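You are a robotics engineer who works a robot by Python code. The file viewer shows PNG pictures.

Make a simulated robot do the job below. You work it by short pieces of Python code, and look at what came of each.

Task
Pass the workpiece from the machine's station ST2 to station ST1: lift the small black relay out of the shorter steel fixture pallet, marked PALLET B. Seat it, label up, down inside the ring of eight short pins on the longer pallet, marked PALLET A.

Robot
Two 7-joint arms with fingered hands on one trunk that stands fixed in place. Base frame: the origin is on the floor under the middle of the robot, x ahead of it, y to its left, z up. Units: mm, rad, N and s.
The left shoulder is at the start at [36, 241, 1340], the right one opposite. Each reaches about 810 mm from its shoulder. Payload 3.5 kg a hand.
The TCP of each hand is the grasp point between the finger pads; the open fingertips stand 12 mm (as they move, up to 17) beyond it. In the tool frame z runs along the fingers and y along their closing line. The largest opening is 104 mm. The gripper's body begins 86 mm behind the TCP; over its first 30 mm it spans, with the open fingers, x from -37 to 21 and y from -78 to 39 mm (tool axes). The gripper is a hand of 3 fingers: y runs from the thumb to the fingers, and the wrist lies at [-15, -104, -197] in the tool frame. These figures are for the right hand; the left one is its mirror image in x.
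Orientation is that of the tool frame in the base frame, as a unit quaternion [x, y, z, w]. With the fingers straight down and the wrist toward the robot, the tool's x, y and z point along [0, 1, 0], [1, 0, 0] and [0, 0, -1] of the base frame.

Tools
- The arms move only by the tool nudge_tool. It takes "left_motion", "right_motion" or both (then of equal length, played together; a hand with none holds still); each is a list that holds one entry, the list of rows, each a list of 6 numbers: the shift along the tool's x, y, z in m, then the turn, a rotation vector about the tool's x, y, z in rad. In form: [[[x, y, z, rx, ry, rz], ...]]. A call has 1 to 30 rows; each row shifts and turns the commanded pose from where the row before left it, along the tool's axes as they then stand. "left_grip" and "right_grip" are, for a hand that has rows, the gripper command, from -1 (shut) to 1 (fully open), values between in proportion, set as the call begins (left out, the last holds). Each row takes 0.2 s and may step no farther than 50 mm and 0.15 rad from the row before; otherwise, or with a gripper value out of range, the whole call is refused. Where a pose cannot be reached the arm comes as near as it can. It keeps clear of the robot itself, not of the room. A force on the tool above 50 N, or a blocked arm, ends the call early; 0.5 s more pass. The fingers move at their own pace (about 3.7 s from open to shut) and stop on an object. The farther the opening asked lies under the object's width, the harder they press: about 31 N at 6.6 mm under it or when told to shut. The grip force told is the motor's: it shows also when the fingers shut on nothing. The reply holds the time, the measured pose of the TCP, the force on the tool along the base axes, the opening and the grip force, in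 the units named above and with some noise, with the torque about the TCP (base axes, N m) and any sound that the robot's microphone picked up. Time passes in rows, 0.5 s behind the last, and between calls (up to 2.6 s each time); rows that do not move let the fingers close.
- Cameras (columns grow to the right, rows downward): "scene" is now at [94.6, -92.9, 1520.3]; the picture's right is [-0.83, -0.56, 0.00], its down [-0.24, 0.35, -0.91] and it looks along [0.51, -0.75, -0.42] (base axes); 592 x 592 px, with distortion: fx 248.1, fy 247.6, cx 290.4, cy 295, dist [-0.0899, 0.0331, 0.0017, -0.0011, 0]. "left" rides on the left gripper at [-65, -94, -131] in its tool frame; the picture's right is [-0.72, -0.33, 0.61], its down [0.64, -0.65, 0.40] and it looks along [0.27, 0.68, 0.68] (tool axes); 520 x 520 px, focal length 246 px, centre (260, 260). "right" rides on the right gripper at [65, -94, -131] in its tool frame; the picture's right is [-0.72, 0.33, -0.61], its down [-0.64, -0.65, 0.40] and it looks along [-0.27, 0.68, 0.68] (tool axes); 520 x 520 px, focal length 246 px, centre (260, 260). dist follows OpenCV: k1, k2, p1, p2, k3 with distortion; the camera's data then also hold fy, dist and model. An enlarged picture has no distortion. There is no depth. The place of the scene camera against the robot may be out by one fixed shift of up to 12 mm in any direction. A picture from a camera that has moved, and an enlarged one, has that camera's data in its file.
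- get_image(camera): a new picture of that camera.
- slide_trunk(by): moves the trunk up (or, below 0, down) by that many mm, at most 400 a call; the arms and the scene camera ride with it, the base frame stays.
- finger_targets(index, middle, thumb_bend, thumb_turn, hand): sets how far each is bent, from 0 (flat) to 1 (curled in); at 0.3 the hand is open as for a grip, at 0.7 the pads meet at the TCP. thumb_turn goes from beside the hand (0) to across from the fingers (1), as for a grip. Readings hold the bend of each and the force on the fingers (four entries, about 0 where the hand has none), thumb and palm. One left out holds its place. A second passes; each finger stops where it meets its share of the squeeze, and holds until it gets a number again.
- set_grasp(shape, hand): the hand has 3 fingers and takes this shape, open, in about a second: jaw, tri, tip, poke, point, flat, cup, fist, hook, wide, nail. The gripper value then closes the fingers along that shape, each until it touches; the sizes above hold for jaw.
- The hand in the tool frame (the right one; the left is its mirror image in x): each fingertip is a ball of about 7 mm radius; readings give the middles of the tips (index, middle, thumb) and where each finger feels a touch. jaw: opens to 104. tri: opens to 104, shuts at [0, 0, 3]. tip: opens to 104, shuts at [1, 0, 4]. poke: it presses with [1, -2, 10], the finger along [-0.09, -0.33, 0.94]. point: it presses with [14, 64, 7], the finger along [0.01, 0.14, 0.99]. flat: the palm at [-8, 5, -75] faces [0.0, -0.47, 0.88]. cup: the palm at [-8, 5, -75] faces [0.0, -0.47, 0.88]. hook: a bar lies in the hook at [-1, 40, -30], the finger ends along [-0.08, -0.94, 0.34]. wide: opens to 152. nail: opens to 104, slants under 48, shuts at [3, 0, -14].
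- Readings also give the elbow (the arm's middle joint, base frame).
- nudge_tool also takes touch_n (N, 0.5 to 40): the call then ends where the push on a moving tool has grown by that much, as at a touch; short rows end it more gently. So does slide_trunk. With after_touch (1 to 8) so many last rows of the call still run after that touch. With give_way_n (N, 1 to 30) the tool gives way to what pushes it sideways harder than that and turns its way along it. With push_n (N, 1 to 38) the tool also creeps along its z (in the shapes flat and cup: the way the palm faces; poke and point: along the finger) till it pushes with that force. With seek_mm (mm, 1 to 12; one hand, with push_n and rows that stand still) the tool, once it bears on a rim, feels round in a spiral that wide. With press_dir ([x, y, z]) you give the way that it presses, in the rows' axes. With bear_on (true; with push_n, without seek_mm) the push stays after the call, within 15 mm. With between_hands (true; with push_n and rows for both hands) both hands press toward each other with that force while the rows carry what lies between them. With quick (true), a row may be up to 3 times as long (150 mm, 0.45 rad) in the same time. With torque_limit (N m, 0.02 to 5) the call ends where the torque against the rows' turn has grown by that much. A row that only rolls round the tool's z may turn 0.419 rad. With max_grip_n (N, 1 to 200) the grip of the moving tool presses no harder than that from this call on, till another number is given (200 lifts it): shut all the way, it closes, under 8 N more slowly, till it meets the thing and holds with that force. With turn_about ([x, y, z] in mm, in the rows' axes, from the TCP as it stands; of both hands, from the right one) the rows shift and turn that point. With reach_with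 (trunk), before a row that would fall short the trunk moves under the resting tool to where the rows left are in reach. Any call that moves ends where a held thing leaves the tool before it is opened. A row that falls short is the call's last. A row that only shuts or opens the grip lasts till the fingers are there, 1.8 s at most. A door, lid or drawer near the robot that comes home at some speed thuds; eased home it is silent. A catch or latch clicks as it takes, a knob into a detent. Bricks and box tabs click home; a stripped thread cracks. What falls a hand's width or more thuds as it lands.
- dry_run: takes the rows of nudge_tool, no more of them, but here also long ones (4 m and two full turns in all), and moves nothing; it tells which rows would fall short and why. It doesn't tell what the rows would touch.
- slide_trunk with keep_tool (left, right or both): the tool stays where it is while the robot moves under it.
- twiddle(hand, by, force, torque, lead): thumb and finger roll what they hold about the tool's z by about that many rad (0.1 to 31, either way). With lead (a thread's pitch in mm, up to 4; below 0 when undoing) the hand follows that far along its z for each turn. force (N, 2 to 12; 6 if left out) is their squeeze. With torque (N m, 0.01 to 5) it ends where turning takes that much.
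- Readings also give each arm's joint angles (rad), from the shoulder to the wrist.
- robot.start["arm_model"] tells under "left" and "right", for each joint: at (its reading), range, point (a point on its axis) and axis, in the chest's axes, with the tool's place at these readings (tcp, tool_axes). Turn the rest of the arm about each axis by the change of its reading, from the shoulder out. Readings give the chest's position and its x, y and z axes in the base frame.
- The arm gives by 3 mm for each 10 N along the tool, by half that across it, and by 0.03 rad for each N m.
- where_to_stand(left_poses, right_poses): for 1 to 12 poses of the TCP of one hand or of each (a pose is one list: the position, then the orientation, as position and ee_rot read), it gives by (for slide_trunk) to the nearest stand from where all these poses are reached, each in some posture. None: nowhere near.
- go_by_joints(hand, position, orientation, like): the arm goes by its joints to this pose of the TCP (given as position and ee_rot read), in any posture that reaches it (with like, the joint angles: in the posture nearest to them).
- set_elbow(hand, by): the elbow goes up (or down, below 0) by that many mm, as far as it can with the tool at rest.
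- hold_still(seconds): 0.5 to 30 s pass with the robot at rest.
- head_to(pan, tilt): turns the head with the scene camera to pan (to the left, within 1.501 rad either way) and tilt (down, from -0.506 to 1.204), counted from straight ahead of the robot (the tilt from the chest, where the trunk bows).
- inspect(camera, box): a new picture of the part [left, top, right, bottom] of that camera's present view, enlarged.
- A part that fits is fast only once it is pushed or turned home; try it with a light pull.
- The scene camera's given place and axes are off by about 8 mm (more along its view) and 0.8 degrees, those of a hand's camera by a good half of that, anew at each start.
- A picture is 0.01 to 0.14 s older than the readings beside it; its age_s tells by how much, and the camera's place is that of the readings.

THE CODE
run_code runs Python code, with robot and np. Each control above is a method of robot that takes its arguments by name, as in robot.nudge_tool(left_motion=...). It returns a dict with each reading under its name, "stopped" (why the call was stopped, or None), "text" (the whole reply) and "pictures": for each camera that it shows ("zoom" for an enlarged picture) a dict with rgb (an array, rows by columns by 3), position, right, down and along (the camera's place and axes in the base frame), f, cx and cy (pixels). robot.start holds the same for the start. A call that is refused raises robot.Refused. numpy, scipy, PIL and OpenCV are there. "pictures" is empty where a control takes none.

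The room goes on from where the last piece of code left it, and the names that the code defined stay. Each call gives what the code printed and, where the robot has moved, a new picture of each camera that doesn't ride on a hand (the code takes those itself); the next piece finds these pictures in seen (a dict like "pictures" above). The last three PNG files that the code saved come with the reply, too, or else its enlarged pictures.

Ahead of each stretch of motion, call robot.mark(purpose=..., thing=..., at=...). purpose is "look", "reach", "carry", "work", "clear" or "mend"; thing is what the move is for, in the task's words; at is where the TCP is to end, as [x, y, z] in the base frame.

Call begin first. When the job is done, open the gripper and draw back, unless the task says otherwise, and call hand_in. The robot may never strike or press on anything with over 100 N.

Request:
begin()

```text
The code runs in /workdir/runs/start0.
t: 0.0
left_position: [408.0, -37.7, 1275.2]
left_ee_rot: [0.707, 0.707, 0.0, 0.0]
left_wrist_force: [-0.3, -0.2, 0.1]
left_moment: [-0.02, 0.0, -0.01]
left_gripper_width: 104.0
left_grip_force: 0.1
left_shape: jaw
left_bend: [0.3, 0.3, 0.3, 0.97]
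left_finger forces: [0.0, 0.1, 0.0, 0.0, 0.0, 0.1]
left_fingertips: [[-5.5, 58.2, 3.1], [11.5, 58.6, 3.9], [-0.4, -59.6, 2.2]]
left_joint angles: [1.895, 0.134, -1.395, 1.84, -1.895, 1.778, -1.504]
left_elbow: [324.0, 255.2, 1425.9]
right_position: [379.4, -400.1, 1284.2]
right_ee_rot: [0.707, 0.707, 0.001, 0.001]
right_wrist_force: [0.0, -0.9, 0.0]
right_moment: [0.01, 0.01, 0.03]
right_gripper_width: 103.5
right_grip_force: 0.0
right_shape: jaw
right_bend: [0.3, 0.3, 0.3, 0.97]
right_finger forces: [0.1, 0.0, 0.0, 0.1, 0.1, 0.0]
right_fingertips: [[5.7, 57.6, 3.1], [-11.0, 59.0, 4.6], [0.5, -59.3, 2.3]]
right_joint angles: [0.154, 1.564, 0.431, 2.145, -1.634, 1.484, -2.569]
right_elbow: [59.9, -543.4, 1351.0]
trunk travel left (down, up): [-435.0, 319.0]
chest position: [16.4, -1.4, 1340.1]
chest axes: [[0.999, 0.0002, -0.0452], [-0.0002, 1.0, 0.0], [0.0452, 0.0, 0.999]]
head pan, tilt: [-0.97, 0.435]
at 0 s; pictures: scene
```

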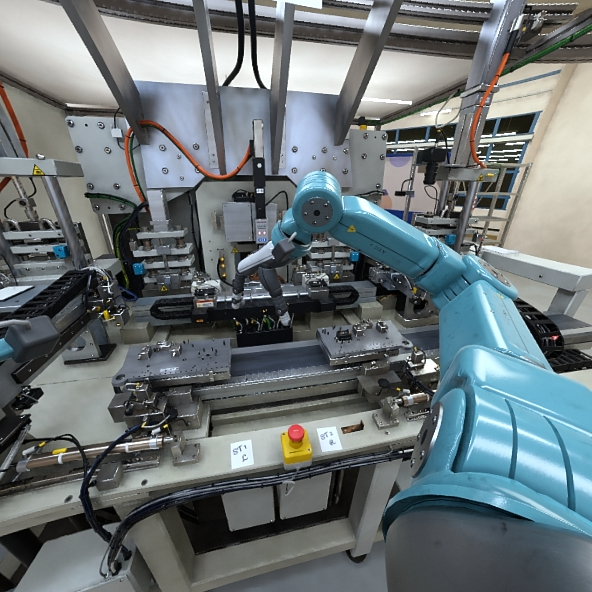

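```python
from PIL import Image
print(robot.start.keys())
print({k:v for k,v in robot.start['pictures']['scene'].items() if k!='rgb'})
print(robot.start['arm_model'])
def save(p,name): Image.fromarray(np.asarray(p['rgb']).astype(np.uint8)).save(name)
def meta(p): return {k:v for k,v in p.items() if k!='rgb'}
a=robot.inspect(camera='scene',box=[105,295,245,435]); zA=a['pictures']['zoom']; save(zA,'zA.png'); print(meta(zA), zA['rgb'].shape)
b=robot.inspect(camera='scene',box=[310,290,420,400]); zB=b['pictures']['zoom']; save(zB,'zB.png'); print(meta(zB))
r=robot.get_image(camera='right'); r0=r['pictures']['right']; save(r0,'r0.png'); print(meta(r0))
```

```text
dict_keys(['stopped', 'text', 't', 'left_position', 'left_ee_rot', 'left_wrist_force', 'left_moment', 'left_gripper_width', 'left_grip_force', 'left_shape', 'left_bend', 'left_finger forces', 'left_fingertips', 'left_joint angles', 'left_elbow', 'right_position', 'right_ee_rot', 'right_wrist_force', 'right_moment', 'right_gripper_width', 'right_grip_force', 'right_shape', 'right_bend', 'right_finger forces', 'right_fingertips', 'right_joint angles', 'right_elbow', 'trunk travel left (down, up)', 'chest position', 'chest axes', 'head pan, tilt', 'pictures', 'arm_model'])
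{'position': array([  94.6,  -92.9, 1520.3]), 'right': array([-0.8252, -0.5649,  0.    ]), 'down': array([-0.2375,  0.347 , -0.9073]), 'along': array([ 0.5125, -0.7487, -0.4205]), 'f': 248.1, 'cx': 290.4, 'cy': 295.0, 'fy': 247.6, 'dist': array([-0.0899,  0.0331,  0.0017, -0.0011,  0.    ]), 'model': 'radial', 'age_s': 0.034}
{'left': {'at': [1.8956, 0.13439, -1.39434, 1.83888, -1.89473, 1.77867, -1.50378], 'range': [[-1.15192, 2.96706], [-0.40143, 2.56563], [-2.56563, 2.56563], [0.03491, 2.51327], [-2.86234, 2.86234], [-2.00713, 2.00713], [-3.00197, 3.00197]], 'point': [[20.0, 173.5, 0.0], [20.0, 240.5, 0.0], [105.0, 252.6, 28.6], [305.2, 252.9, 101.4], [315.5, 162.2, 122.2], [281.0, -22.6, 144.4], [316.1, -22.6, 102.0]], 'axis': [[0.0, -1.0, 0.0], [-0.3192, 0.0, 0.9477], [-0.9392, -0.1339, -0.3163], [0.3365, -0.1739, -0.9255], [0.1822, 0.9762, -0.1172], [0.7688, -0.0671, 0.636], [-0.6374, 0.0001, 0.7705]], 'slides': [False, False, False, False, False, False, False], 'tcp': [394.3, -37.7, -47.9], 'tool_axes': [[0.0001, 1.0, 0.0], [0.999, -0.0001, 0.0454], [0.0454, 0.0, -0.999]]}, 'right': {'at': [0.15307, 1.56399, 0.43145, 2.14449, -1.63345, 1.48423, -2.56895], 'range': [[-1.15192, 2.96706], [-0.40143, 2.56563], [-2.56563, 2.56563], [0.03491, 2.51327], [-2.86234, 2.86234], [-2.00713, 2.00713], [-3.00197, 3.00197]], 'point': [[20.0, -173.5, 0.0], [20.0, -240.5, 0.0], [20.1, -331.0, -0.6], [44.3, -542.2, 13.8], [119.7, -518.2, 63.9], [252.2, -415.9, 152.3], [287.2, -415.9, 109.9]], 'axis': [[0.0, -1.0, 0.0], [-0.9883, 0.0, -0.1524], [0.001, -1.0, -0.0067], [-0.5517, -0.0061, 0.834], [0.6999, 0.5403, 0.467], [-0.4181, 0.8402, -0.3455], [0.6373, 0.0003, -0.7706]], 'slides': [False, False, False, False, False, False, False], 'tcp': [365.4, -400.8, -40.0], 'tool_axes': [[-0.0006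, 1.0, -0.0001], [0.999, 0.0007, 0.0453], [0.0453, -0.0001, -0.999]]}}
{'position': array([  94.6,  -92.9, 1520.3]), 'right': array([-0.8252, -0.5649,  0.    ]), 'down': array([-0.2375,  0.347 , -0.9073]), 'along': array([ 0.5125, -0.7487, -0.4205]), 'f': 979.9, 'cx': 771.8, 'cy': 5.0, 'age_s': 0.034} (592, 592, 3)
{'position': array([  94.6,  -92.9, 1520.3]), 'right': array([-0.8252, -0.5649,  0.    ]), 'down': array([-0.2375,  0.347 , -0.9073]), 'along': array([ 0.5125, -0.7487, -0.4205]), 'f': 1278.2, 'cx': -101.4, 'cy': 28.9, 'age_s': 0.034}
{'position': array([ 285.9, -335.4, 1415.2]), 'right': array([ 0.3262, -0.72  ,  0.6126]), 'down': array([-0.653 , -0.6401, -0.4047]), 'along': array([ 0.6835, -0.2681, -0.6789]), 'f': 245.6, 'cx': 260.0, 'cy': 260.0, 'age_s': 0.048}
at 0 s; pictures: zA.png, zB.png, r0.png
```

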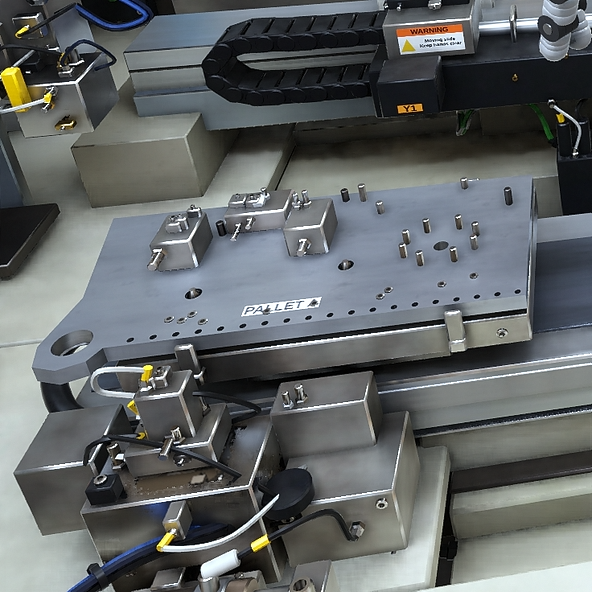

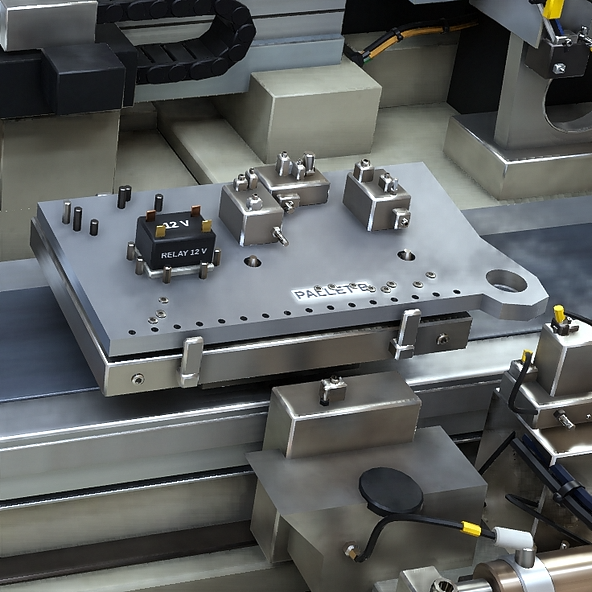

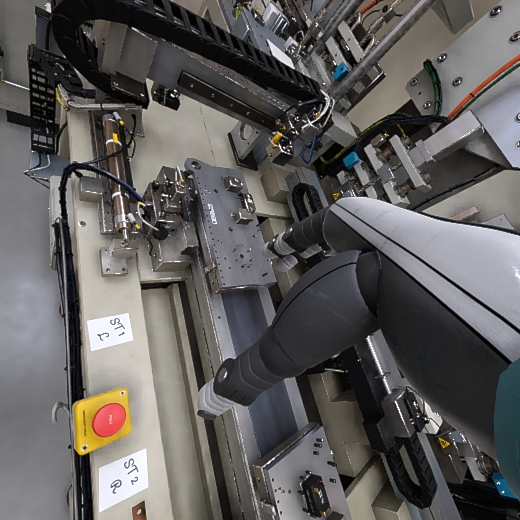

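```python
def zoom(cam,box,name):
    p=robot.inspect(camera=cam,box=box)['pictures']['zoom']; save(p,name); print(name,meta(p),p['rgb'].shape); return p
sA=zoom('scene',[187,335,227,375],'sA.png')
sB=zoom('scene',[325,315,365,355],'sB.png')
rA=zoom('right',[215,235,275,295],'rA.png')
```

```text
sA.png {'position': array([  94.6,  -92.9, 1520.3]), 'right': array([-0.8252, -0.5649,  0.    ]), 'down': array([-0.2375,  0.347 , -0.9073]), 'along': array([ 0.5125, -0.7487, -0.4205]), 'f': 3516.4, 'cx': 1496.2, 'cy': -569.7, 'age_s': 0.034} (592, 592, 3)
sB.png {'position': array([  94.6,  -92.9, 1520.3]), 'right': array([-0.8252, -0.5649,  0.    ]), 'down': array([-0.2375,  0.347 , -0.9073]), 'along': array([ 0.5125, -0.7487, -0.4205]), 'f': 3592.2, 'cx': -502.8, 'cy': -290.4, 'age_s': 0.034} (592, 592, 3)
rA.png {'position': array([ 285.9, -335.4, 1415.2]), 'right': array([ 0.3262, -0.72  ,  0.6126]), 'down': array([-0.653 , -0.6401, -0.4047]), 'along': array([ 0.6835, -0.2681, -0.6789]), 'f': 2128.6, 'cx': 390.0, 'cy': 216.7, 'age_s': 0.048} (520, 520, 3)
at 0 s; pictures: sA.png, sB.png, rA.png
```

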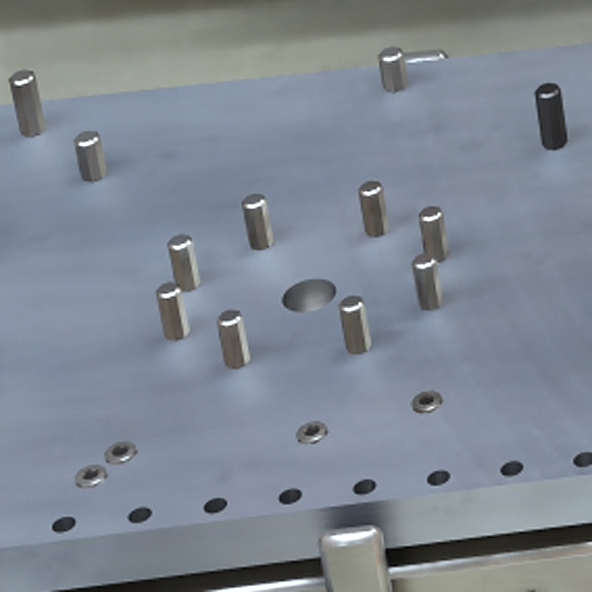

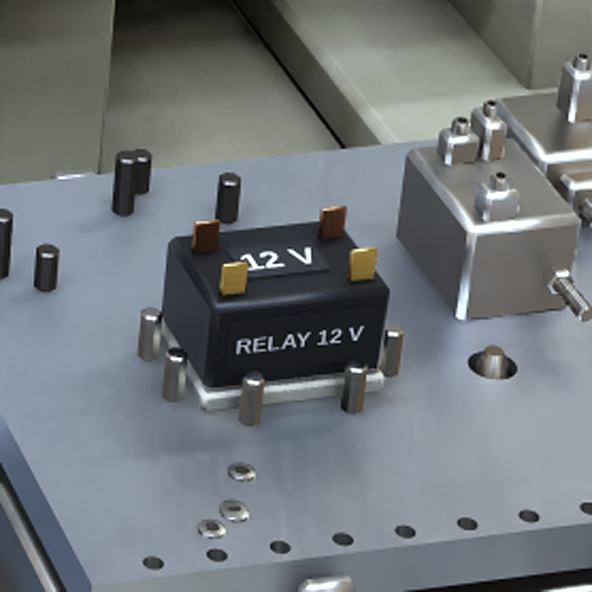

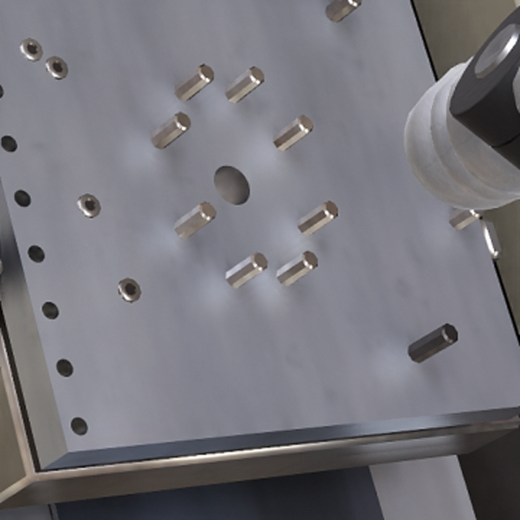

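```python
rB=zoom('right',[280,455,345,520],'rB.png')
l0=robot.get_image(camera='left')['pictures']['left']; save(l0,'l0.png'); print(meta(l0))
```

```text
rB.png {'position': array([ 285.9, -335.4, 1415.2]), 'right': array([ 0.3262, -0.72  ,  0.6126]), 'down': array([-0.653 , -0.6401, -0.4047]), 'along': array([ 0.6835, -0.2681, -0.6789]), 'f': 1964.9, 'cx': -160.0, 'cy': -1560.0, 'age_s': 0.048} (520, 520, 3)
{'position': array([ 314.2, -102.5, 1405.7]), 'right': array([-0.3261, -0.7191, -0.6137]), 'down': array([-0.6537,  0.6405, -0.4031]), 'along': array([ 0.6828,  0.2697, -0.679 ]), 'f': 245.6, 'cx': 260.0, 'cy': 260.0, 'age_s': 0.023}
at 0 s; pictures: rB.png, l0.png
```

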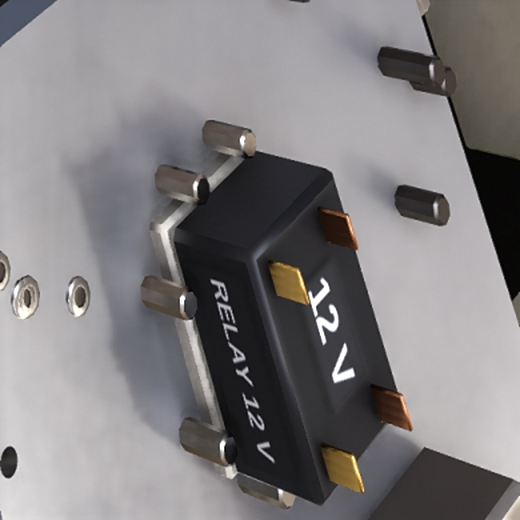

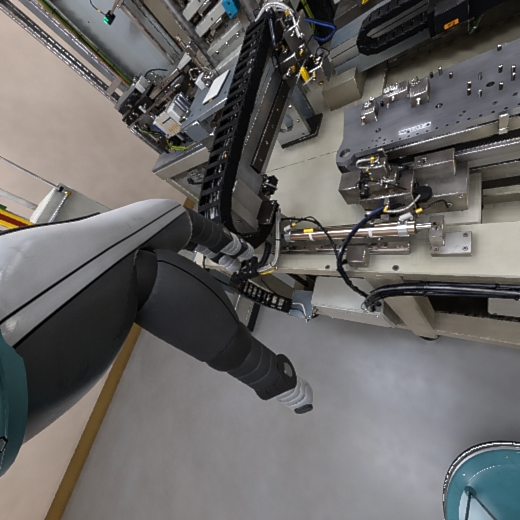

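```python
lA=zoom('left',[460,45,520,105],'lA.png')
def ray(p,uv):
    d=p['along']+p['right']*(uv[0]-p['cx'])/p['f']+p['down']*(uv[1]-p['cy'])/p.get('fy',p['f'])
    return np.array(p['position'],float),d/np.linalg.norm(d)
def tri(*obs):
    A=np.zeros((3,3));b=np.zeros(3);rs=[]
    for p,uv in obs:
        o,d=ray(p,uv);M=np.eye(3)-np.outer(d,d);A+=M;b+=M@o;rs.append((o,M))
    x=np.linalg.solve(A,b)
    return x,[round(float(np.linalg.norm(M@(x-o))),1) for o,M in rs]
def proj(p,X):
    v=np.array(X)-p['position'];z=v@p['along']
    return np.stack([p['cx']+p['f']*(v@p['right'])/z,p['cy']+p.get('fy',p['f'])*(v@p['down'])/z],-1)
def onz(p,uv,z):
    o,d=ray(p,uv);return o+d*(z-o[2])/d[2]
np.set_printoptions(precision=1,suppress=True)
# pin tops A
sAt=[(180,241),(169,290),(231,316),(352,302),(425,261),(431,212),(371,187),(254,200)]
rAt=[(257,74),(207,72),(184,120),(209,209),(261,261),(312,259),(332,209),(306,123)]
for s,r_ in zip(sAt,rAt): print(tri((sA,s),(rA,r_)))
print('hole',tri((sA,(309,295)),(rA,(231,185))))
print('screws',tri((sA,(312,431)),(rA,(90,205))),tri((sA,(427,400)),(rA,(130,290))))
print('relay')
for s,r_ in [((233,263),(303,286)),((363,249),(360,473)),((206,221),(353,233)),((333,207),(408,412)),((213,300),(250,257)),((170,240),(331,173)),((252,378),(190,305)),((356,370),(231,450)),((175,354),(202,189)),((150,314),(248,142)),((241,470),(79,296))]:
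    print(tri((sB,s),(rB,r_)))
```

```text
lA.png {'position': array([ 314.2, -102.5, 1405.7]), 'right': array([-0.3261, -0.7191, -0.6137]), 'down': array([-0.6537,  0.6405, -0.4031]), 'along': array([ 0.6828,  0.2697, -0.679 ]), 'f': 2128.6, 'cx': -1733.3, 'cy': 1863.3, 'age_s': 0.023} (520, 520, 3)
(array([ 654.9, -428.5, 1057.6]), [2.0, 2.0])
(array([ 644.9, -418. , 1056.6]), [1.8, 1.8])
(array([ 626.6, -419.2, 1057.7]), [1.6, 1.6])
(array([ 608.8, -435. , 1059.1]), [1.3, 1.3])
(array([ 606.8, -452. , 1059.3]), [1.2, 1.2])
(array([ 616.6, -462.3, 1060.9]), [1.4, 1.4])
(array([ 633.9, -461. , 1060.5]), [1.6, 1.6])
(array([ 652.1, -445.1, 1059. ]), [1.9, 1.9])
hole (array([ 630.2, -439.8, 1047.7]), [1.7, 1.7])
screws (array([ 597.5, -413.9, 1046.4]), [1.4, 1.4]) (array([ 584.5, -431.8, 1048. ]), [1.2, 1.2])
relay
(array([ 338.1, -726.2, 1077.3]), [5.3, 5.3])
(array([ 318.2, -752.4, 1073.6]), [5.5, 5.5])
(array([ 349.6, -737.6, 1077.8]), [5.3, 5.3])
(array([ 329.9, -763.1, 1074.5]), [5.6, 5.6])
(array([ 338.1, -715.5, 1073.5]), [5.6, 5.6])
(array([ 358.1, -739. , 1069.1]), [5.1, 5.1])
(array([ 330.1, -723.9, 1051.9]), [5.0, 5.0])
(array([ 314.2, -745.9, 1047.3]), [5.0, 5.0])
(array([ 347. , -720.1, 1053.9]), [5.0, 5.0])
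(array([ 358. , -730.6, 1054.2]), [5.1, 5.1])
(array([ 323.6, -704.8, 1041.8]), [5.1, 5.1])
at 0 s; pictures: lA.png
```

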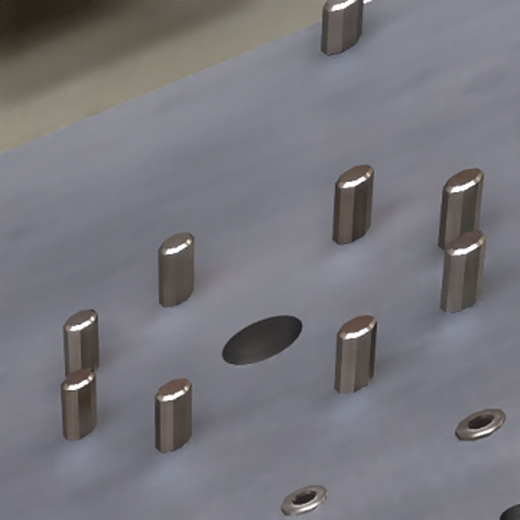

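```python
s1=zoom('scene',[220,390,350,520],'s1.png')
r1=zoom('right',[20,300,235,515],'r1.png')
s2=zoom('scene',[215,250,305,340],'s2.png')
```

```text
s1.png {'position': array([  94.6,  -92.9, 1520.3]), 'right': array([-0.8, -0.6,  0. ]), 'down': array([-0.2,  0.3, -0.9]), 'along': array([ 0.5, -0.7, -0.4]), 'f': 1037.2, 'cx': 318.6, 'cy': -402.4, 'age_s': 0.034} (592, 592, 3)
r1.png {'position': array([ 285.9, -335.4, 1415.2]), 'right': array([ 0.3, -0.7,  0.6]), 'down': array([-0.7, -0.6, -0.4]), 'along': array([ 0.7, -0.3, -0.7]), 'f': 594.0, 'cx': 580.5, 'cy': -96.7, 'age_s': 0.048} (520, 520, 3)
s2.png {'position': array([  94.6,  -92.9, 1520.3]), 'right': array([-0.8, -0.6,  0. ]), 'down': array([-0.2,  0.3, -0.9]), 'along': array([ 0.5, -0.7, -0.4]), 'f': 1612.0, 'cx': 496.0, 'cy': 296.5, 'age_s': 0.034} (592, 592, 3)
at 0 s; pictures: s1.png, r1.png, s2.png
```

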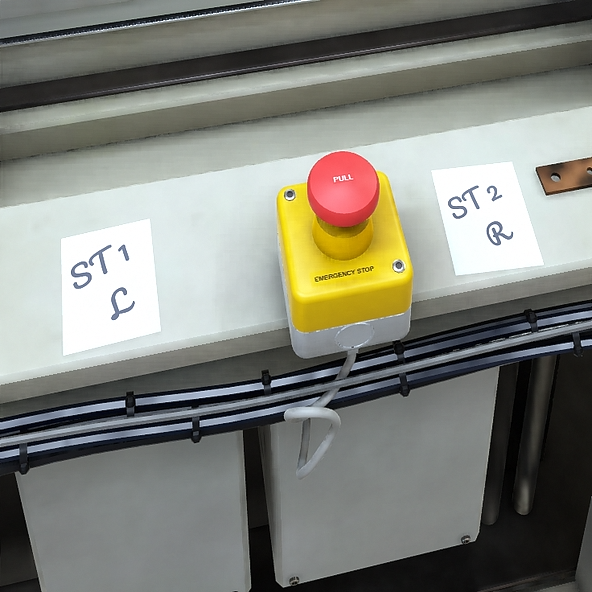

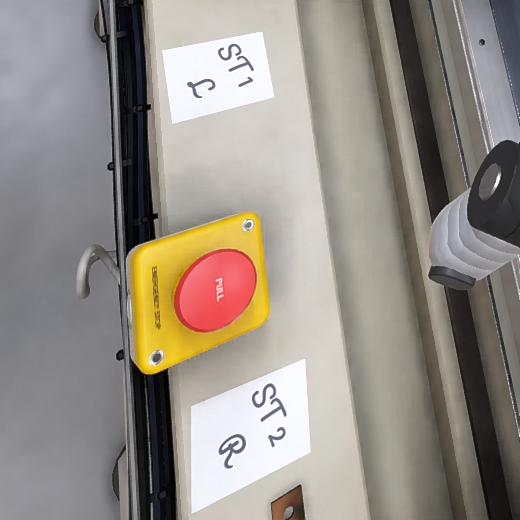

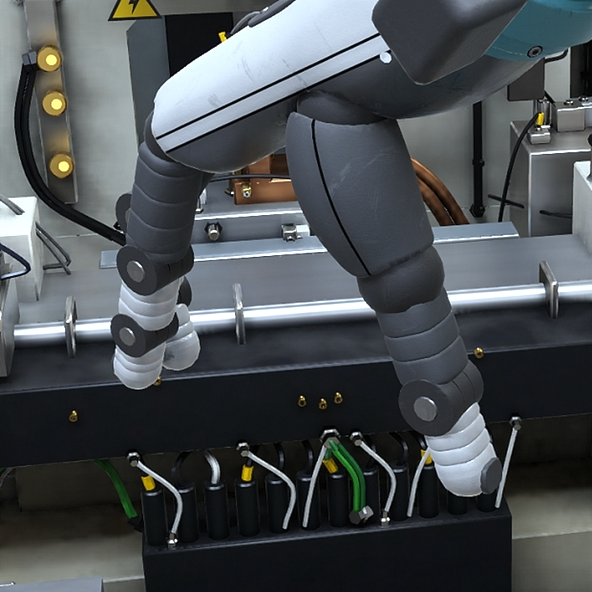

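```python
s3=zoom('scene',[105,320,195,410],'s3.png')
r3=zoom('right',[175,150,270,245],'r3.png')
l3=zoom('left',[330,60,450,180],'l3.png')
```

```text
s3.png {'position': array([  94.6,  -92.9, 1520.3]), 'right': array([-0.8, -0.6,  0. ]), 'down': array([-0.2,  0.3, -0.9]), 'along': array([ 0.5, -0.7, -0.4]), 'f': 1494.9, 'cx': 1173.8, 'cy': -144.2, 'age_s': 0.034} (592, 592, 3)
r3.png {'position': array([ 285.9, -335.4, 1415.2]), 'right': array([ 0.3, -0.7,  0.6]), 'down': array([-0.7, -0.6, -0.4]), 'along': array([ 0.7, -0.3, -0.7]), 'f': 1344.4, 'cx': 465.3, 'cy': 602.1, 'age_s': 0.048} (520, 520, 3)
l3.png {'position': array([ 314.2, -102.5, 1405.7]), 'right': array([-0.3, -0.7, -0.6]), 'down': array([-0.7,  0.6, -0.4]), 'along': array([ 0.7,  0.3, -0.7]), 'f': 1064.3, 'cx': -303.3, 'cy': 866.7, 'age_s': 0.023} (520, 520, 3)
at 0 s; pictures: s3.png, r3.png, l3.png
```

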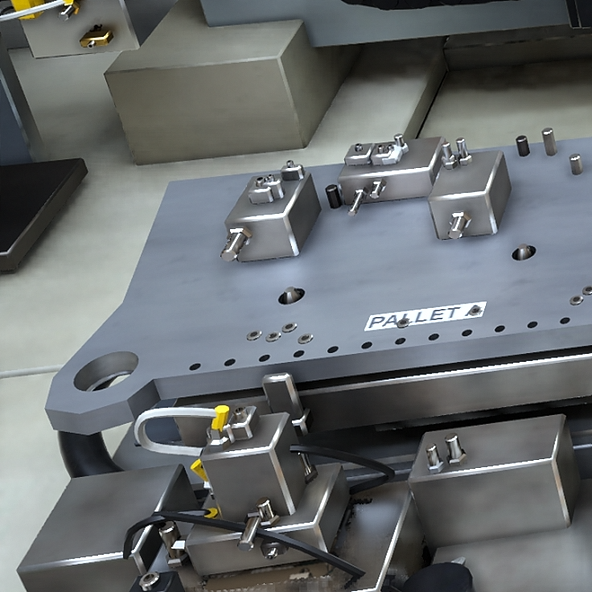

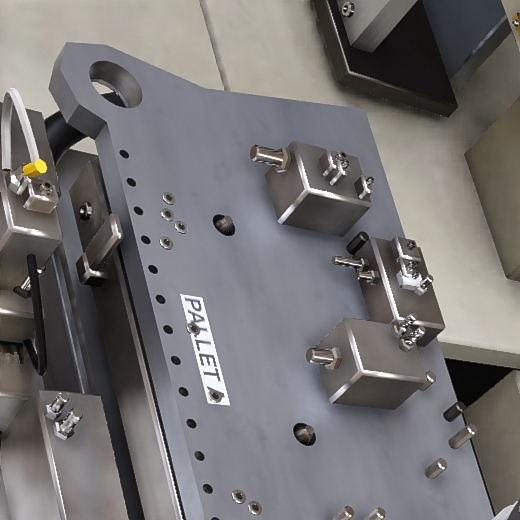

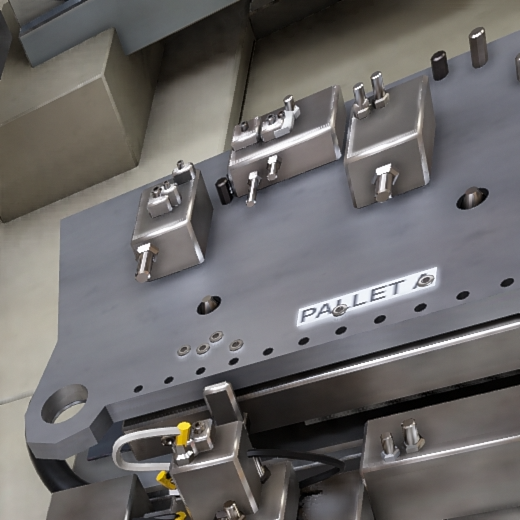

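```python
from scipy.optimize import least_squares
from scipy.spatial.transform import Rotation as Rot
for p in (sA,sB,s1,s2,s3,zA,zB): p['cam']='scene'
for p in (rA,rB,r1,r3,r0): p['cam']='right'
for p in (lA,l3,l0): p['cam']='left'
pts={}  # name -> (plane or None, [(pic,uv)])
def add(n,pl,*o):
    pts.setdefault(n,[pl,[]])[1].extend(o)
lAt=[(81,319),(79,378),(173,387),(357,326),(465,242),(463,180),(355,176),(177,242)]
for i in range(8): add(f'A{i}','pinA',(sA,sAt[i]),(rA,rAt[i]),(lA,lAt[i]))
add('Ahole','A',(sA,(309,295)),(rA,(231.5,185)),(lA,(262,340)))
add('As1','As',(sA,(312,431)),(rA,(90,205)),(lA,(305,498)))
add('As2','As',(sA,(427,400)),(rA,(130,290)),(lA,(481,422)))
add('As3','As',(sA,(121,451)),(rA,(57,67)))
add('As4','As',(sA,(91,475)),(rA,(32,49)))
add('Ac','A',(s3,(168,181)),(r3,(366,110)),(l3,(61,219)))
hs=[(195,367),(230,362.5),(265,358),(299.5,353.5),(333.5,349.5),(367,345),(401,341),(434,337),(467,333),(500,329),(533,325)]
hr=[(124,154),(131,182),(138.5,210.5),(146,239.5),(153,269),(160.5,299),(168,329),(175.5,360),(183.5,391.5),(191.5,423.5),(199.5,456)]
hl=[(138,389),(169,380),(201,371),(234,361),(268,351),(304,341),(341,330),(380,319),(421,308),(463,295),(507,283)]
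for i in (0,3,6,10): add(f'Ah{i}','A',(s3,hs[i]),(r3,hr[i]),(l3,hl[i]))
for i,(s,r_) in enumerate([((61,238),(263,32)),((149,219),(274,97)),((161,331),(172,123)),((63,355),(163,50)),((432,170),(305,359)),((512,162),(310,453)),((544,264),(192,513)),((455,275),(191,406))]):
    add(f'T{i}','T',(s1,s),(r1,r_))
add('E1','E',(s1,(290,195)),(r1,(248,225)));add('E2','E',(s1,(398,266)),(r1,(156,357)))
for n,pl,s,r_ in [('t0','tab',(233,263),(303,286)),('t1','tab',(363,249),(360,473)),('t2','tab',(206,221),(353,233)),('t3','tab',(333,207),(408,412)),('B2','pinB',(252,378),(190,305)),('B3','pinB',(356,370),(231,450)),('B1','pinB',(175,354),(202,189)),('B0','pinB',(150,314),(248,142)),('Bs','Bs',(241,470),(79,296)),('Bs2','Bs',(234,510),(27,297))]:
    add(n,pl,(sB,s),(rB,r_))
add('Bk1',None,(sB,(46,250)),(rB,(300,-6))); pts.pop('Bk1')
add('Bk2',None,(sB,(229,178)),(rB,(443,208)))
add('Bk3',None,(sB,(126,156)),(rB,(437,72)))
def corr(p,c):
    M=np.stack([p['right'],p['down'],p['along']],1)
    U,_,Vt=np.linalg.svd(M);M=U@Vt
    q=dict(p);q['position']=p['position']+M@c[:3]
    M2=M@Rot.from_rotvec(c[3:6]).as_matrix()
    q['right'],q['down'],q['along']=M2.T
    return q
known=[] # (pic,uv,X,sigma_mm)
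def pose(r,h='right'): return np.array(r[h+'_position'],float),Rot.from_quat(r[h+'_ee_rot']).as_matrix()
P0,R0=pose(robot.start)
def BA(extra=None,verbose=True):
    cams=['scene','right','left'];names=list(pts);pls=sorted({v[0] for v in pts.values() if v[0]})
    X0=np.array([tri(*pts[n][1])[0] for n in names])
    z0=[np.mean([X0[i,2] for i,n in enumerate(names) if pts[n][0]==pl]) for pl in pls]
    pics={id(p):p for n in names for p,_ in pts[n][1]}
    for k in known: pics[id(k[0])]=k[0]
    sts=sorted({p.get('st') for p in pics.values() if p.get('st')})
    def un(x):
        C={c:x[6*i:6*i+6] for i,c in enumerate(cams+sts)};o=6*len(C)
        Z=dict(zip(pls,x[o:o+len(pls)]));X=dict(zip(names,x[o+len(pls):].reshape(-1,3)));return C,Z,X
    def f(x):
        C,Z,X=un(x);r=[]
        cp={k:corr(p,C[p['cam']]+(C[p['st']] if p.get('st') else 0)) for k,p in pics.items()}
        for c in cams:
            s=(6,0.009) if c=='scene' else (3,0.005)
            r+=list(C[c][:3]/s[0])+list(C[c][3:]/s[1])
        for c in sts: r+=list(C[c][:3]/0.4)+list(C[c][3:]/0.0015)
        for n in names:
            for p,uv in pts[n][1]:
                r+=list((proj(cp[id(p)],X[n])-uv)/max(0.8,p['f']/1400))
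            if pts[n][0]: r.append((X[n][2]-Z[pts[n][0]])/0.2)
        for p,uv,Xk,s in known:
            r+=list((proj(cp[id(p)],Xk)-uv)/p['f']*np.linalg.norm(Xk-p['position'])/s)
        if extra: r+=extra(C,Z,X)
        return np.array(r)
    s=least_squares(f,np.r_[np.zeros(6*(3+len(sts))),z0,X0.ravel()],loss='soft_l1',x_scale='jac')
    C,Z,X=un(s.x)
    if verbose:
        print('cost',s.cost,len(s.fun),'max',np.abs(s.fun).max())
        for c in C: print(c,C[c][:3],np.degrees(C[c][3:]).round(2).tolist())
        print({k:round(v,1) for k,v in Z.items()})
    return C,Z,X
C,Z,X=BA()
for n in X: print(n,X[n])
ft=np.array(robot.start['right_fingertips'])
print(proj(corr(s2,C['scene']),P0+ft@R0.T), proj(s2,P0+ft@R0.T))
print(proj(corr(r1,C['right']),P0+ft@R0.T), proj(corr(rA,C['right']),P0+ft@R0.T))
```

```text
cost 11.21956745058705 248 max 1.7983686355369664
scene [-5.3  8.4  5.6] [-0.15, 0.13, 0.08]
right [2.1 0.2 1.4] [-0.07, -0.09, 0.03]
left [-1.3  2.5 -3.2] [0.24, -0.04, -0.22]
{'A': np.float64(1021.6), 'As': np.float64(1022.6), 'Bs': np.float64(1022.0), 'E': np.float64(926.2), 'T': np.float64(870.6), 'pinA': np.float64(1033.4), 'pinB': np.float64(1032.8), 'tab': np.float64(1058.5)}
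A0 [ 677.2 -436.9 1033.4]
A1 [ 665.5 -425.4 1033.4]
A2 [ 647.8 -427.1 1033.4]
A3 [ 630.4 -444.2 1033.4]
A4 [ 629.  -462.2 1033.4]
A5 [ 640.5 -473.7 1033.4]
A6 [ 658.4 -472.3 1033.4]
A7 [ 675.7 -455.  1033.4]
Ahole [ 652.9 -449.4 1021.6]
As1 [ 616.3 -421.  1022.6]
As2 [ 604.4 -440.5 1022.6]
As3 [ 643.3 -395.2 1022.6]
As4 [ 642.4 -387.6 1022.6]
Ac [ 899.5 -323.7 1021.6]
Ah0 [ 746.9 -265.2 1021.6]
Ah3 [ 716.6 -295.8 1021.6]
Ah6 [ 686.3 -326.  1021.6]
Ah10 [ 645.7 -366.3 1021.6]
T0 [ 469.9 -347.5  870.6]
T1 [ 432.8 -387.7  870.6]
T2 [ 381.2 -341.5  870.6]
T3 [ 418.5 -300.7  870.6]
T4 [ 299.8 -519.   870.6]
T5 [ 258.1 -554.6  870.6]
T6 [ 213.4 -502.6  870.6]
T7 [ 254.8 -466.1  870.6]
E1 [ 344.6 -420.3  926.2]
E2 [ 270.1 -420.1  926.2]
t0 [ 343.9 -742.1 1058.5]
t1 [ 322.5 -764.2 1058.4]
t2 [ 356.  -754.5 1058.5]
t3 [ 334.7 -776.3 1058.4]
B2 [ 335.4 -739.2 1032.8]
B3 [ 318.2 -756.5 1032.8]
B1 [ 353.6 -737.4 1032.8]
B0 [ 365.2 -748.7 1032.8]
Bs [ 329.  -719.6 1022. ]
Bs2 [ 324.7 -706.  1022. ]
Bk2 [ 374.2 -813.4 1032.5]
Bk3 [ 395.6 -799.2 1038.8]
[[144.9 366.1]
 [180.4 349. ]
 [465.  468.5]] [[135.4 395.9]
 [171.  378.3]
 [449.6 500.8]]
[[ 603.1 -117.1]
 [ 634.4  -87.9]
 [ 460.5  234.5]] [[ 470.9  143.6]
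 [ 583.1  248.4]
 [ -40.  1403.5]]
at 0 s; pictures: none, as the robot has not moved
```

```python
for uv,Xk in zip([(139,366),(180,349),(465,470)],P0+ft@R0.T): known.append((s2,np.array(uv),Xk,1.5))
C,Z,X=BA()
cA=np.mean([X[f'A{i}'] for i in range(8)],0); cB=np.mean([X[f't{i}'] for i in range(4)],0)
uA=(X['A0']+X['A1']-X['A4']-X['A5'])/2; vA=(X['A6']+X['A7']-X['A2']-X['A3'])/2
uB=(X['t0']+X['t2']-X['t1']-X['t3'])/2
print(cA,cB,np.linalg.norm(uA),np.linalg.norm(vA),np.degrees([np.arctan2(u[1],u[0]) for u in (uA,vA,uB)]))
sBc=corr(sB,C['scene']);rBc=corr(rB,C['right'])
u=np.array([1,1,0])/2**.5;v=np.array([1,-1,0])/2**.5
def loc(x,c): return np.array([(x-c)@u,(x-c)@v,x[2]])
for n,s,r_ in [('top near left',(213,300),(250,257)),('top far left',(170,240),(331,173)),('top near right',(388,287),(323,503)),('base top near left',(201,394),(160,228)),('base bot near left',(203,411),(150,228)),('body bottom nl',(208,388),(176,237))]:
    x,e=tri((sBc,s),(rBc,r_));print(n,loc(x,cB),e)
for n in ['B0','B1','B2','B3','t0','t1','t2','t3','Bk2','Bk3']: print(n,loc(X[n],cB))
print('block',loc(onz(sBc,(462,319),Z['A']),cB),loc(onz(sBc,(398,236),Z['A']),cB))
print('holes',[loc(onz(sBc,h,Z['A']),cB) for h in [(153,563),(280,547),(405,531),(529,516)]])
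for i in range(8): print(loc(X[f'A{i}'],cA))
import cv2
def big(p,s=2): return cv2.resize(np.asarray(p['rgb']).astype(np.uint8),None,fx=s,fy=s,interpolation=cv2.INTER_CUBIC)
im=big(sB); Image.fromarray((255*(im/255.)**0.6).astype(np.uint8)).save('o1.png')
im=big(rB); Image.fromarray((255*(im/255.)**0.6).astype(np.uint8)).save('o2.png')
def Ryaw(a): return Rot.from_euler('z',a).as_matrix()@np.array([[0,1,0],[1,0,0],[0,0,-1.]])
Rg=Ryaw(np.radians(-45));qg=Rot.from_matrix(Rg).as_quat()
print(robot.where_to_stand(right_poses=[[*cB[:2],1045,*qg],[*cB[:2],1120,*qg],[*cA[:2],1045,*qg],[*cA[:2],1120,*qg]])['text'])
```

```text
cost 11.66007586874412 254 max 1.8002431667095107
scene [-5.   8.2  6.8] [-0.16, 0.14, 0.08]
right [2.1 0.5 1.3] [-0.08, -0.1, 0.04]
left [-0.7  2.1 -3.6] [0.25, -0.02, -0.2]
{'A': np.float64(1022.9), 'As': np.float64(1023.8), 'Bs': np.float64(1023.2), 'E': np.float64(927.8), 'T': np.float64(872.4), 'pinA': np.float64(1034.6), 'pinB': np.float64(1034.0), 'tab': np.float64(1059.5)}
[ 651.4 -449.4 1034.6] [ 338.7 -758.  1059.5] 51.732507422012034 39.40199313230448 [ 45.2 -45.1  45.8]
top near left [  23.2  -16.6 1055.8] [0.4, 0.4]
top far left [  20.1   16.1 1050.3] [0.1, 0.1]
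top near right [ -21.2  -10.9 1049.9] [0.2, 0.2]
base top near left [  23.4  -16.  1030.4] [0.2, 0.2]
base bot near left [  21.   -13.3 1023.7] [0.1, 0.1]
body bottom nl [  19.2  -11.  1028.3] [0.3, 0.3]
B0 [  25.7   10.8 1034. ]
B1 [  25.5   -5.3 1034. ]
B2 [  11.5  -16.9 1034. ]
B3 [ -12.9  -16.8 1034. ]
t0 [  15.4   -8.9 1059.6]
t1 [ -15.3   -8.3 1059.5]
t2 [  15.1    8.4 1059.5]
t3 [ -15.2    8.7 1059.5]
Bk2 [ -13.5   62.8 1033.6]
Bk3 [  11.5   67.8 1039.9]
block [ -52.2   10.6 1022.9] [ -51.8   46.4 1022.9]
holes [array([  50.6,  -61.3, 1022.9]), array([  22. ,  -61.3, 1022.9]), array([  -6.4,  -61.2, 1022.9]), array([ -34.9,  -61.4, 1022.9])]
[  25.9    8.  1034.7]
[  25.8   -8.3 1034.6]
[  12.2  -19.6 1034.6]
[ -12.2  -19.8 1034.6]
[ -25.9   -8.1 1034.6]
[ -25.9    8.2 1034.6]
[ -12.2   19.7 1034.6]
[  12.2   19.7 1034.6]
by: -100.0
at 0 s; pictures: scene, o1.png, o2.png
```

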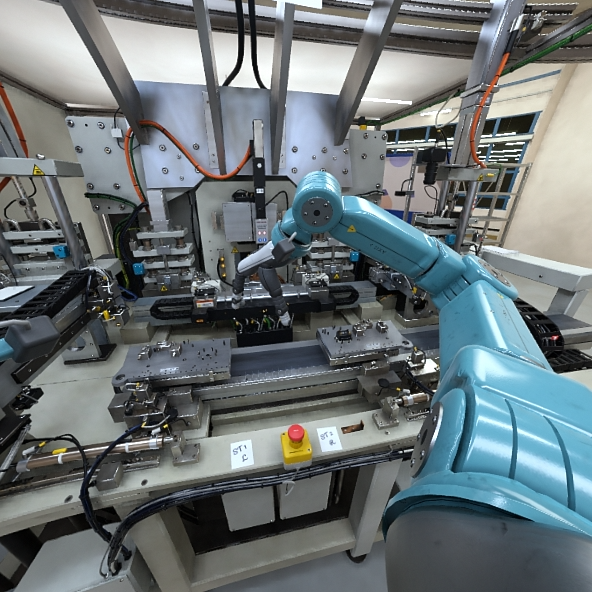

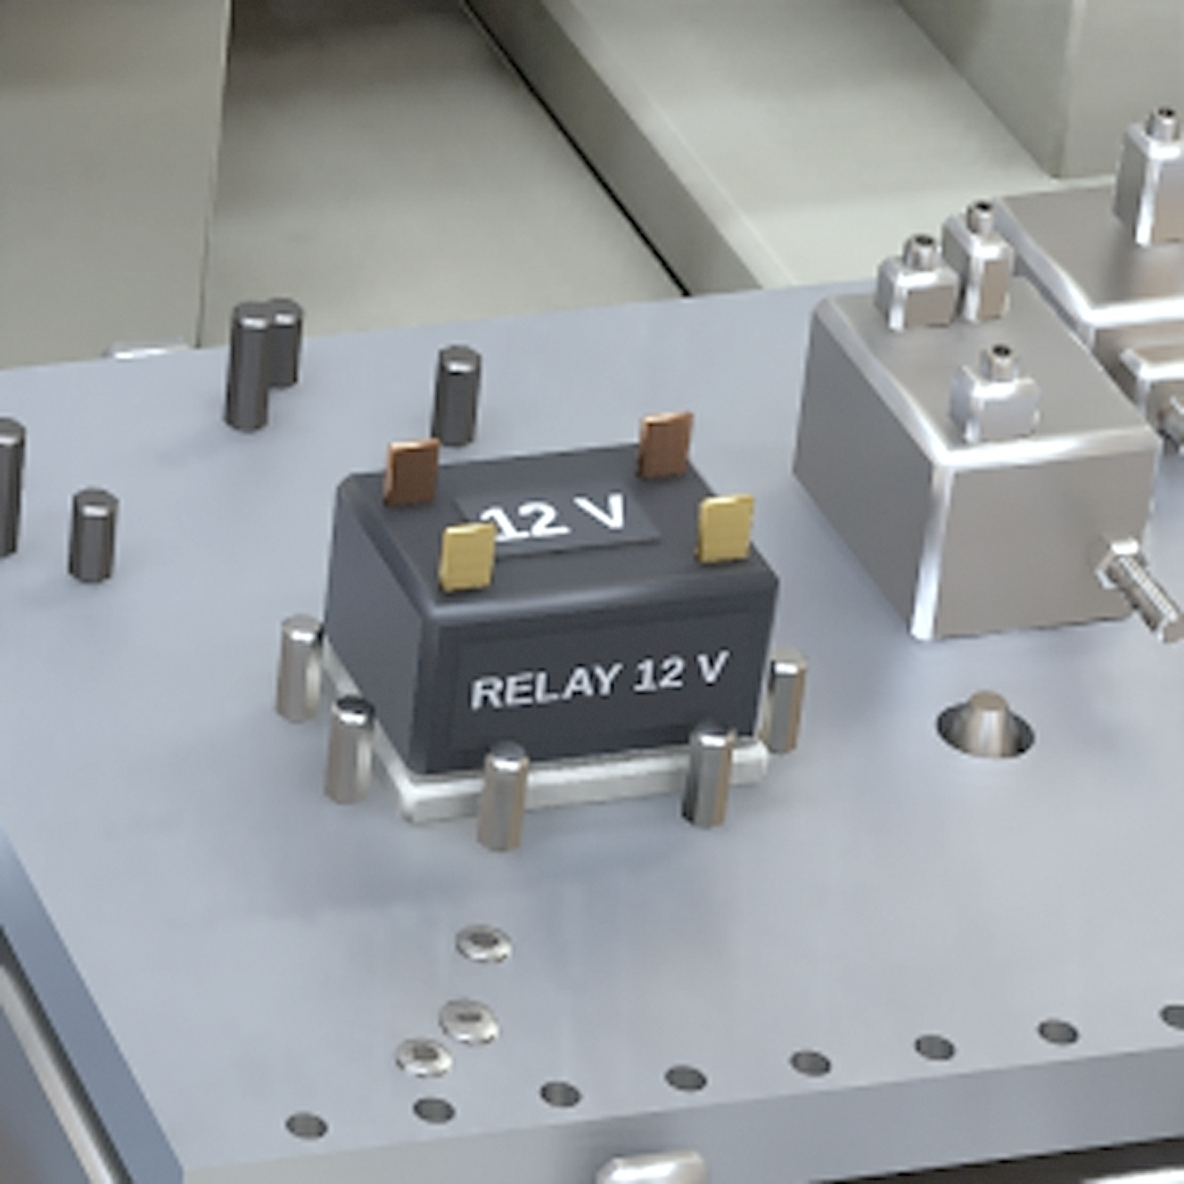

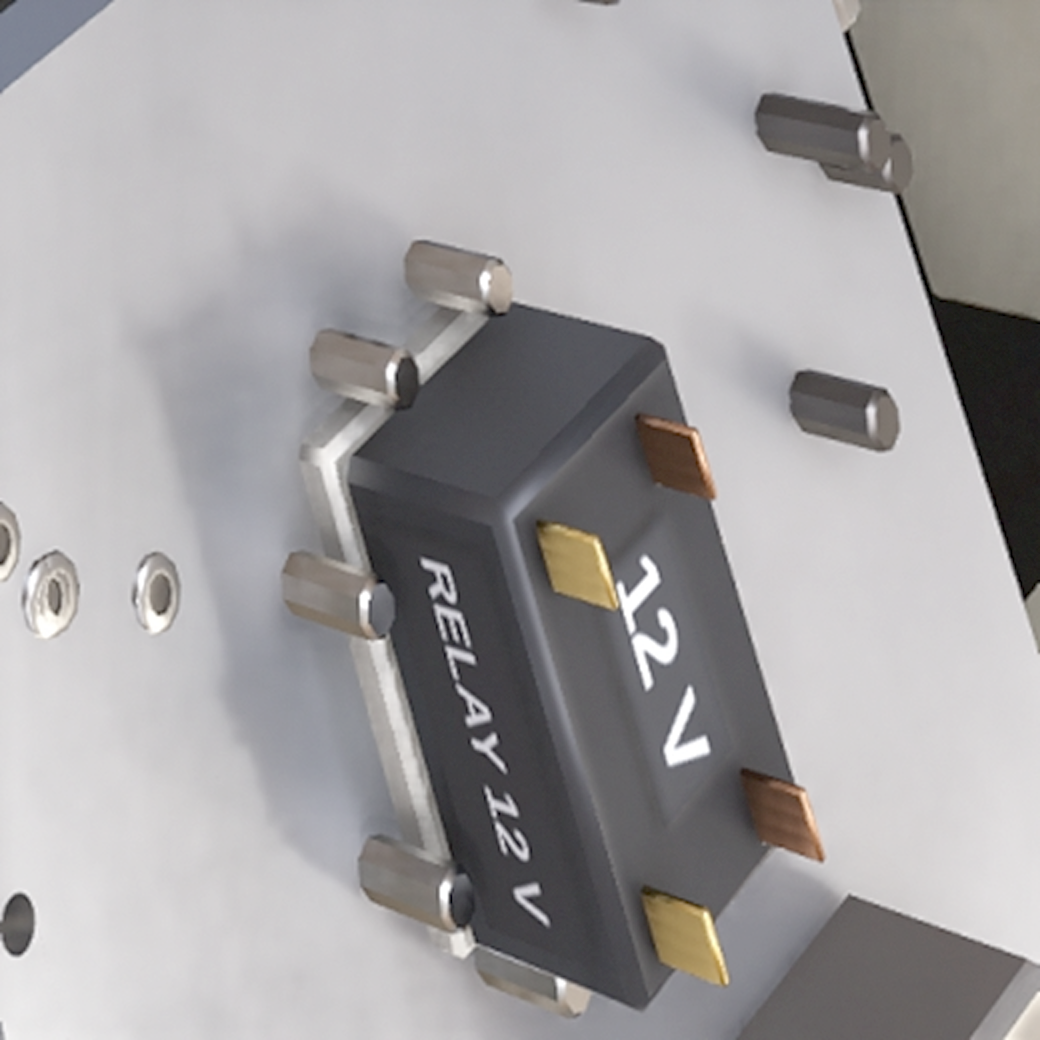

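```python
def rows_from(Pa,Ra,poses):
    rows=[]
    for Pb,Rb in poses:
        rows.append([*(Ra.T@(Pb-Pa)/1000),*Rot.from_matrix(Ra.T@Rb).as_rotvec()]);Pa,Ra=Pb,Rb
    return [[[float(x) for x in r] for r in rows]]
gB=cB+2.5*v
wp=[(np.r_[gB[:2],1110],Rg),(np.r_[gB[:2],1046],Rg),(np.r_[gB[:2],1100],Rg),(np.r_[cA[:2],1100],Rg),(np.r_[cA[:2],1046],Rg)]
print(robot.dry_run(right_motion=rows_from(P0,R0,wp))['text'])
```

```text
every row is in reach
right fingertips at the last pose, as now bent (base frame): [[696.0, -487.0, 1042.0], [685.0, -499.0, 1041.0], [609.0, -408.0, 1043.0]]
at 0 s; pictures: scene
```

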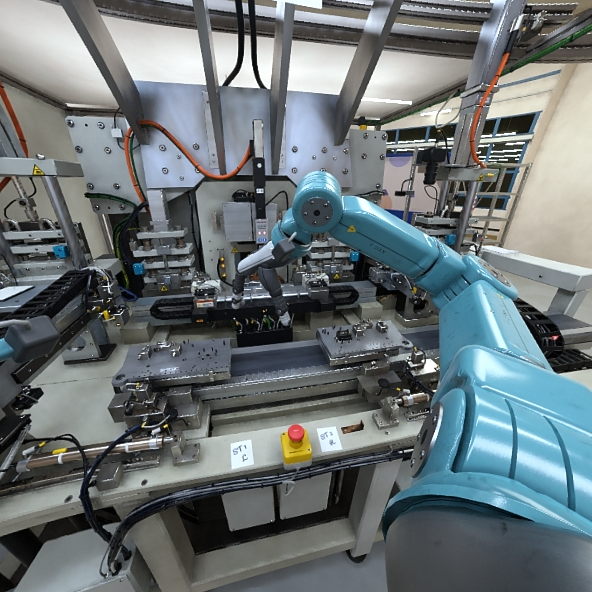

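```python
for d in ([10,-4,-10],[20,-8,-10],[35,-12,-10]):
    print(d,robot.dry_run(right_motion=rows_from(P0,R0,wp+[(np.r_[cA[:2],1046]+d,Rg)]))['text'])
for P in ([*cB[:2],1045],[*cA[:2],1045],[*cA[:2],1100]):
    print(P,robot.where_to_stand(right_poses=[[*P,*qg]])['text'])
_=zoom('scene',[290,170,490,370],'o1.png')
```

```text
[10, -4, -10] every row is in reach
right fingertips at the last pose, as now bent (base frame): [[706.0, -491.0, 1032.0], [695.0, -503.0, 1031.0], [619.0, -412.0, 1033.0]]
[20, -8, -10] every row is in reach
right fingertips at the last pose, as now bent (base frame): [[716.0, -495.0, 1032.0], [705.0, -507.0, 1031.0], [629.0, -416.0, 1033.0]]
[35, -12, -10] right hand would fall short: row 6 (row 6: the arm is stretched; short by 13.0 mm and 0.0 rad; the last pose is in reach with the trunk moved by -50.0 mm; with reach_with the robot looks for a place from which the rows are in reach)
right fingertips at the last pose, as now bent (base frame): [[731.0, -499.0, 1032.0], [720.0, -511.0, 1031.0], [644.0, -420.0, 1033.0]]
[np.float64(338.66104070862696), np.float64(-757.9604440529096), 1045] by: -100.0
[np.float64(651.376960515146), np.float64(-449.38064426683343), 1045] by: -200.0
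[np.float64(651.376960515146), np.float64(-449.38064426683343), 1100] by: -200.0
o1.png {'position': array([  94.6,  -92.9, 1520.3]), 'right': array([-0.8, -0.6,  0. ]), 'down': array([-0.2,  0.3, -0.9]), 'along': array([ 0.5, -0.7, -0.4]), 'f': 688.4, 'cx': 1.1, 'cy': 372.1, 'age_s': 0.034} (592, 592, 3)
at 0 s; pictures: scene, o1.png
```

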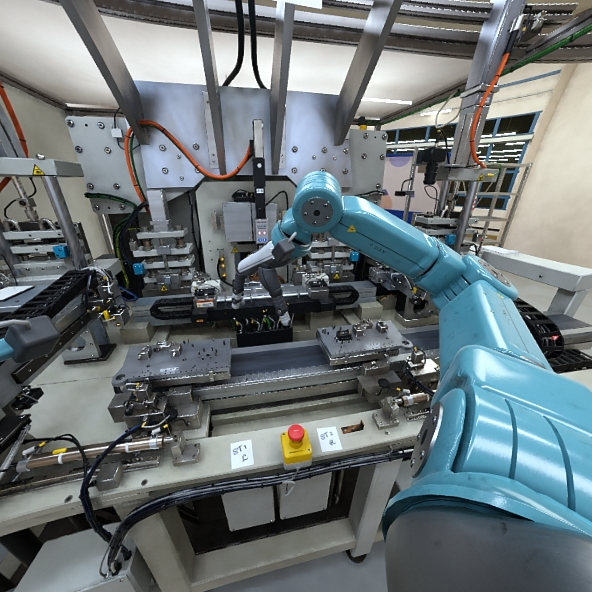

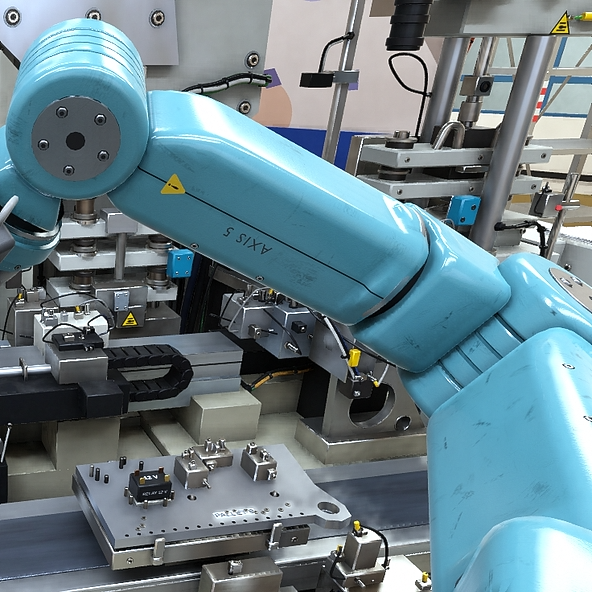

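```python
def bez(ctrl,n):
    ctrl=[np.array(c,float) for c in ctrl];T=np.linspace(0,1,400)
    from math import comb
    k=len(ctrl)-1
    Cv=sum(comb(k,i)*((1-T)**(k-i)*T**i)[:,None]*ctrl[i] for i in range(k+1))
    L=np.r_[0,np.cumsum(np.linalg.norm(np.diff(Cv,axis=0),axis=1))]
    t=np.arange(1,n+1)/n;s=3*t**2-2*t**3
    return np.stack([np.interp(s*L[-1],L,Cv[:,j]) for j in range(3)],1),s
def path(Pa,Ra,ctrl,Rb,n):
    Ps,s=bez([Pa]+ctrl,n);w=Rot.from_matrix(Ra.T@Rb).as_rotvec()
    return rows_from(Pa,Ra,[(p,Ra@Rot.from_rotvec(w*k).as_matrix()) for p,k in zip(Ps,s)])
def show(r):
    P,R=pose(r);print('stopped',r['stopped'],'t',r['t'],'P',P,'rot err deg',np.degrees(Rot.from_matrix(R@Rg.T).as_rotvec()).round(2).tolist())
    for k in r:
        if (k.startswith('right_') and k not in('right_position',)) or k in('chest position','left_position') or 'sound' in k: print(' ',k,r[k])
Pc=np.r_[gB[:2],1098];Rc=Rg
robot.mark(purpose='reach',thing='small black relay',at=[float(x) for x in Pc])
m1=robot.nudge_tool(right_motion=path(P0,R0,[np.r_[gB[:2],1240],Pc],Rg,15),right_grip=0.15)
show(m1);print(m1['pictures'].keys())
def around(cam,Xc,half,name,st):
    full=robot.get_image(camera=cam)['pictures'][cam]
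    fc=corr(full,C[cam]);c=proj(fc,Xc)
    if cam=='scene':
        xy=(c-[full['cx'],full['cy']])/full['f'];r2=xy@xy;c=xy*(1-0.0899*r2+0.0331*r2*r2)*full['f']+[full['cx'],full['cy']]
    W=full['rgb'].shape[0];c=np.clip(np.round(c),half,W-half).astype(int)
    p=robot.inspect(camera=cam,box=[int(c[0]-half),int(c[1]-half),int(c[0]+half),int(c[1]+half)])['pictures']['zoom']
    p['cam']=cam;p['st']=st;Image.fromarray((255*(big(p)/255.)**0.7).astype(np.uint8)).save(name);return p,full
rB2,f2=around('right',np.r_[gB[:2],1040],45,'o2.png','r2');save(f2,'o1.png')
```

```text
stopped None t 3.4 P [ 340.8 -760.9 1097.5] rot err deg [-0.19, 0.17, 0.18]
  left_position [408.0, -37.8, 1275.2]
  right_ee_rot [0.923, 0.384, -0.002, 0.001]
  right_wrist_force [-0.2, 0.7, 0.2]
  right_moment [-0.01, -0.01, -0.02]
  right_gripper_width 58.7
  right_grip_force 0.1
  right_shape jaw
  right_bend [0.47, 0.48, 0.48, 1.0]
  right_finger forces [0.1, 0.0, 0.1, 0.0, 0.0, 0.1]
  right_fingertips [[6.7, 37.1, 4.7], [-11.4, 35.9, 2.5], [0.4, -37.7, 3.5]]
  right_joint angles [-0.222, 1.229, 0.641, 1.218, -2.168, 1.143, -2.892]
  right_elbow [35.5, -530.2, 1252.4]
  chest position [16.4, -1.4, 1340.0]
dict_keys([])
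at 3 s; pictures: scene, o2.png, o1.png
```

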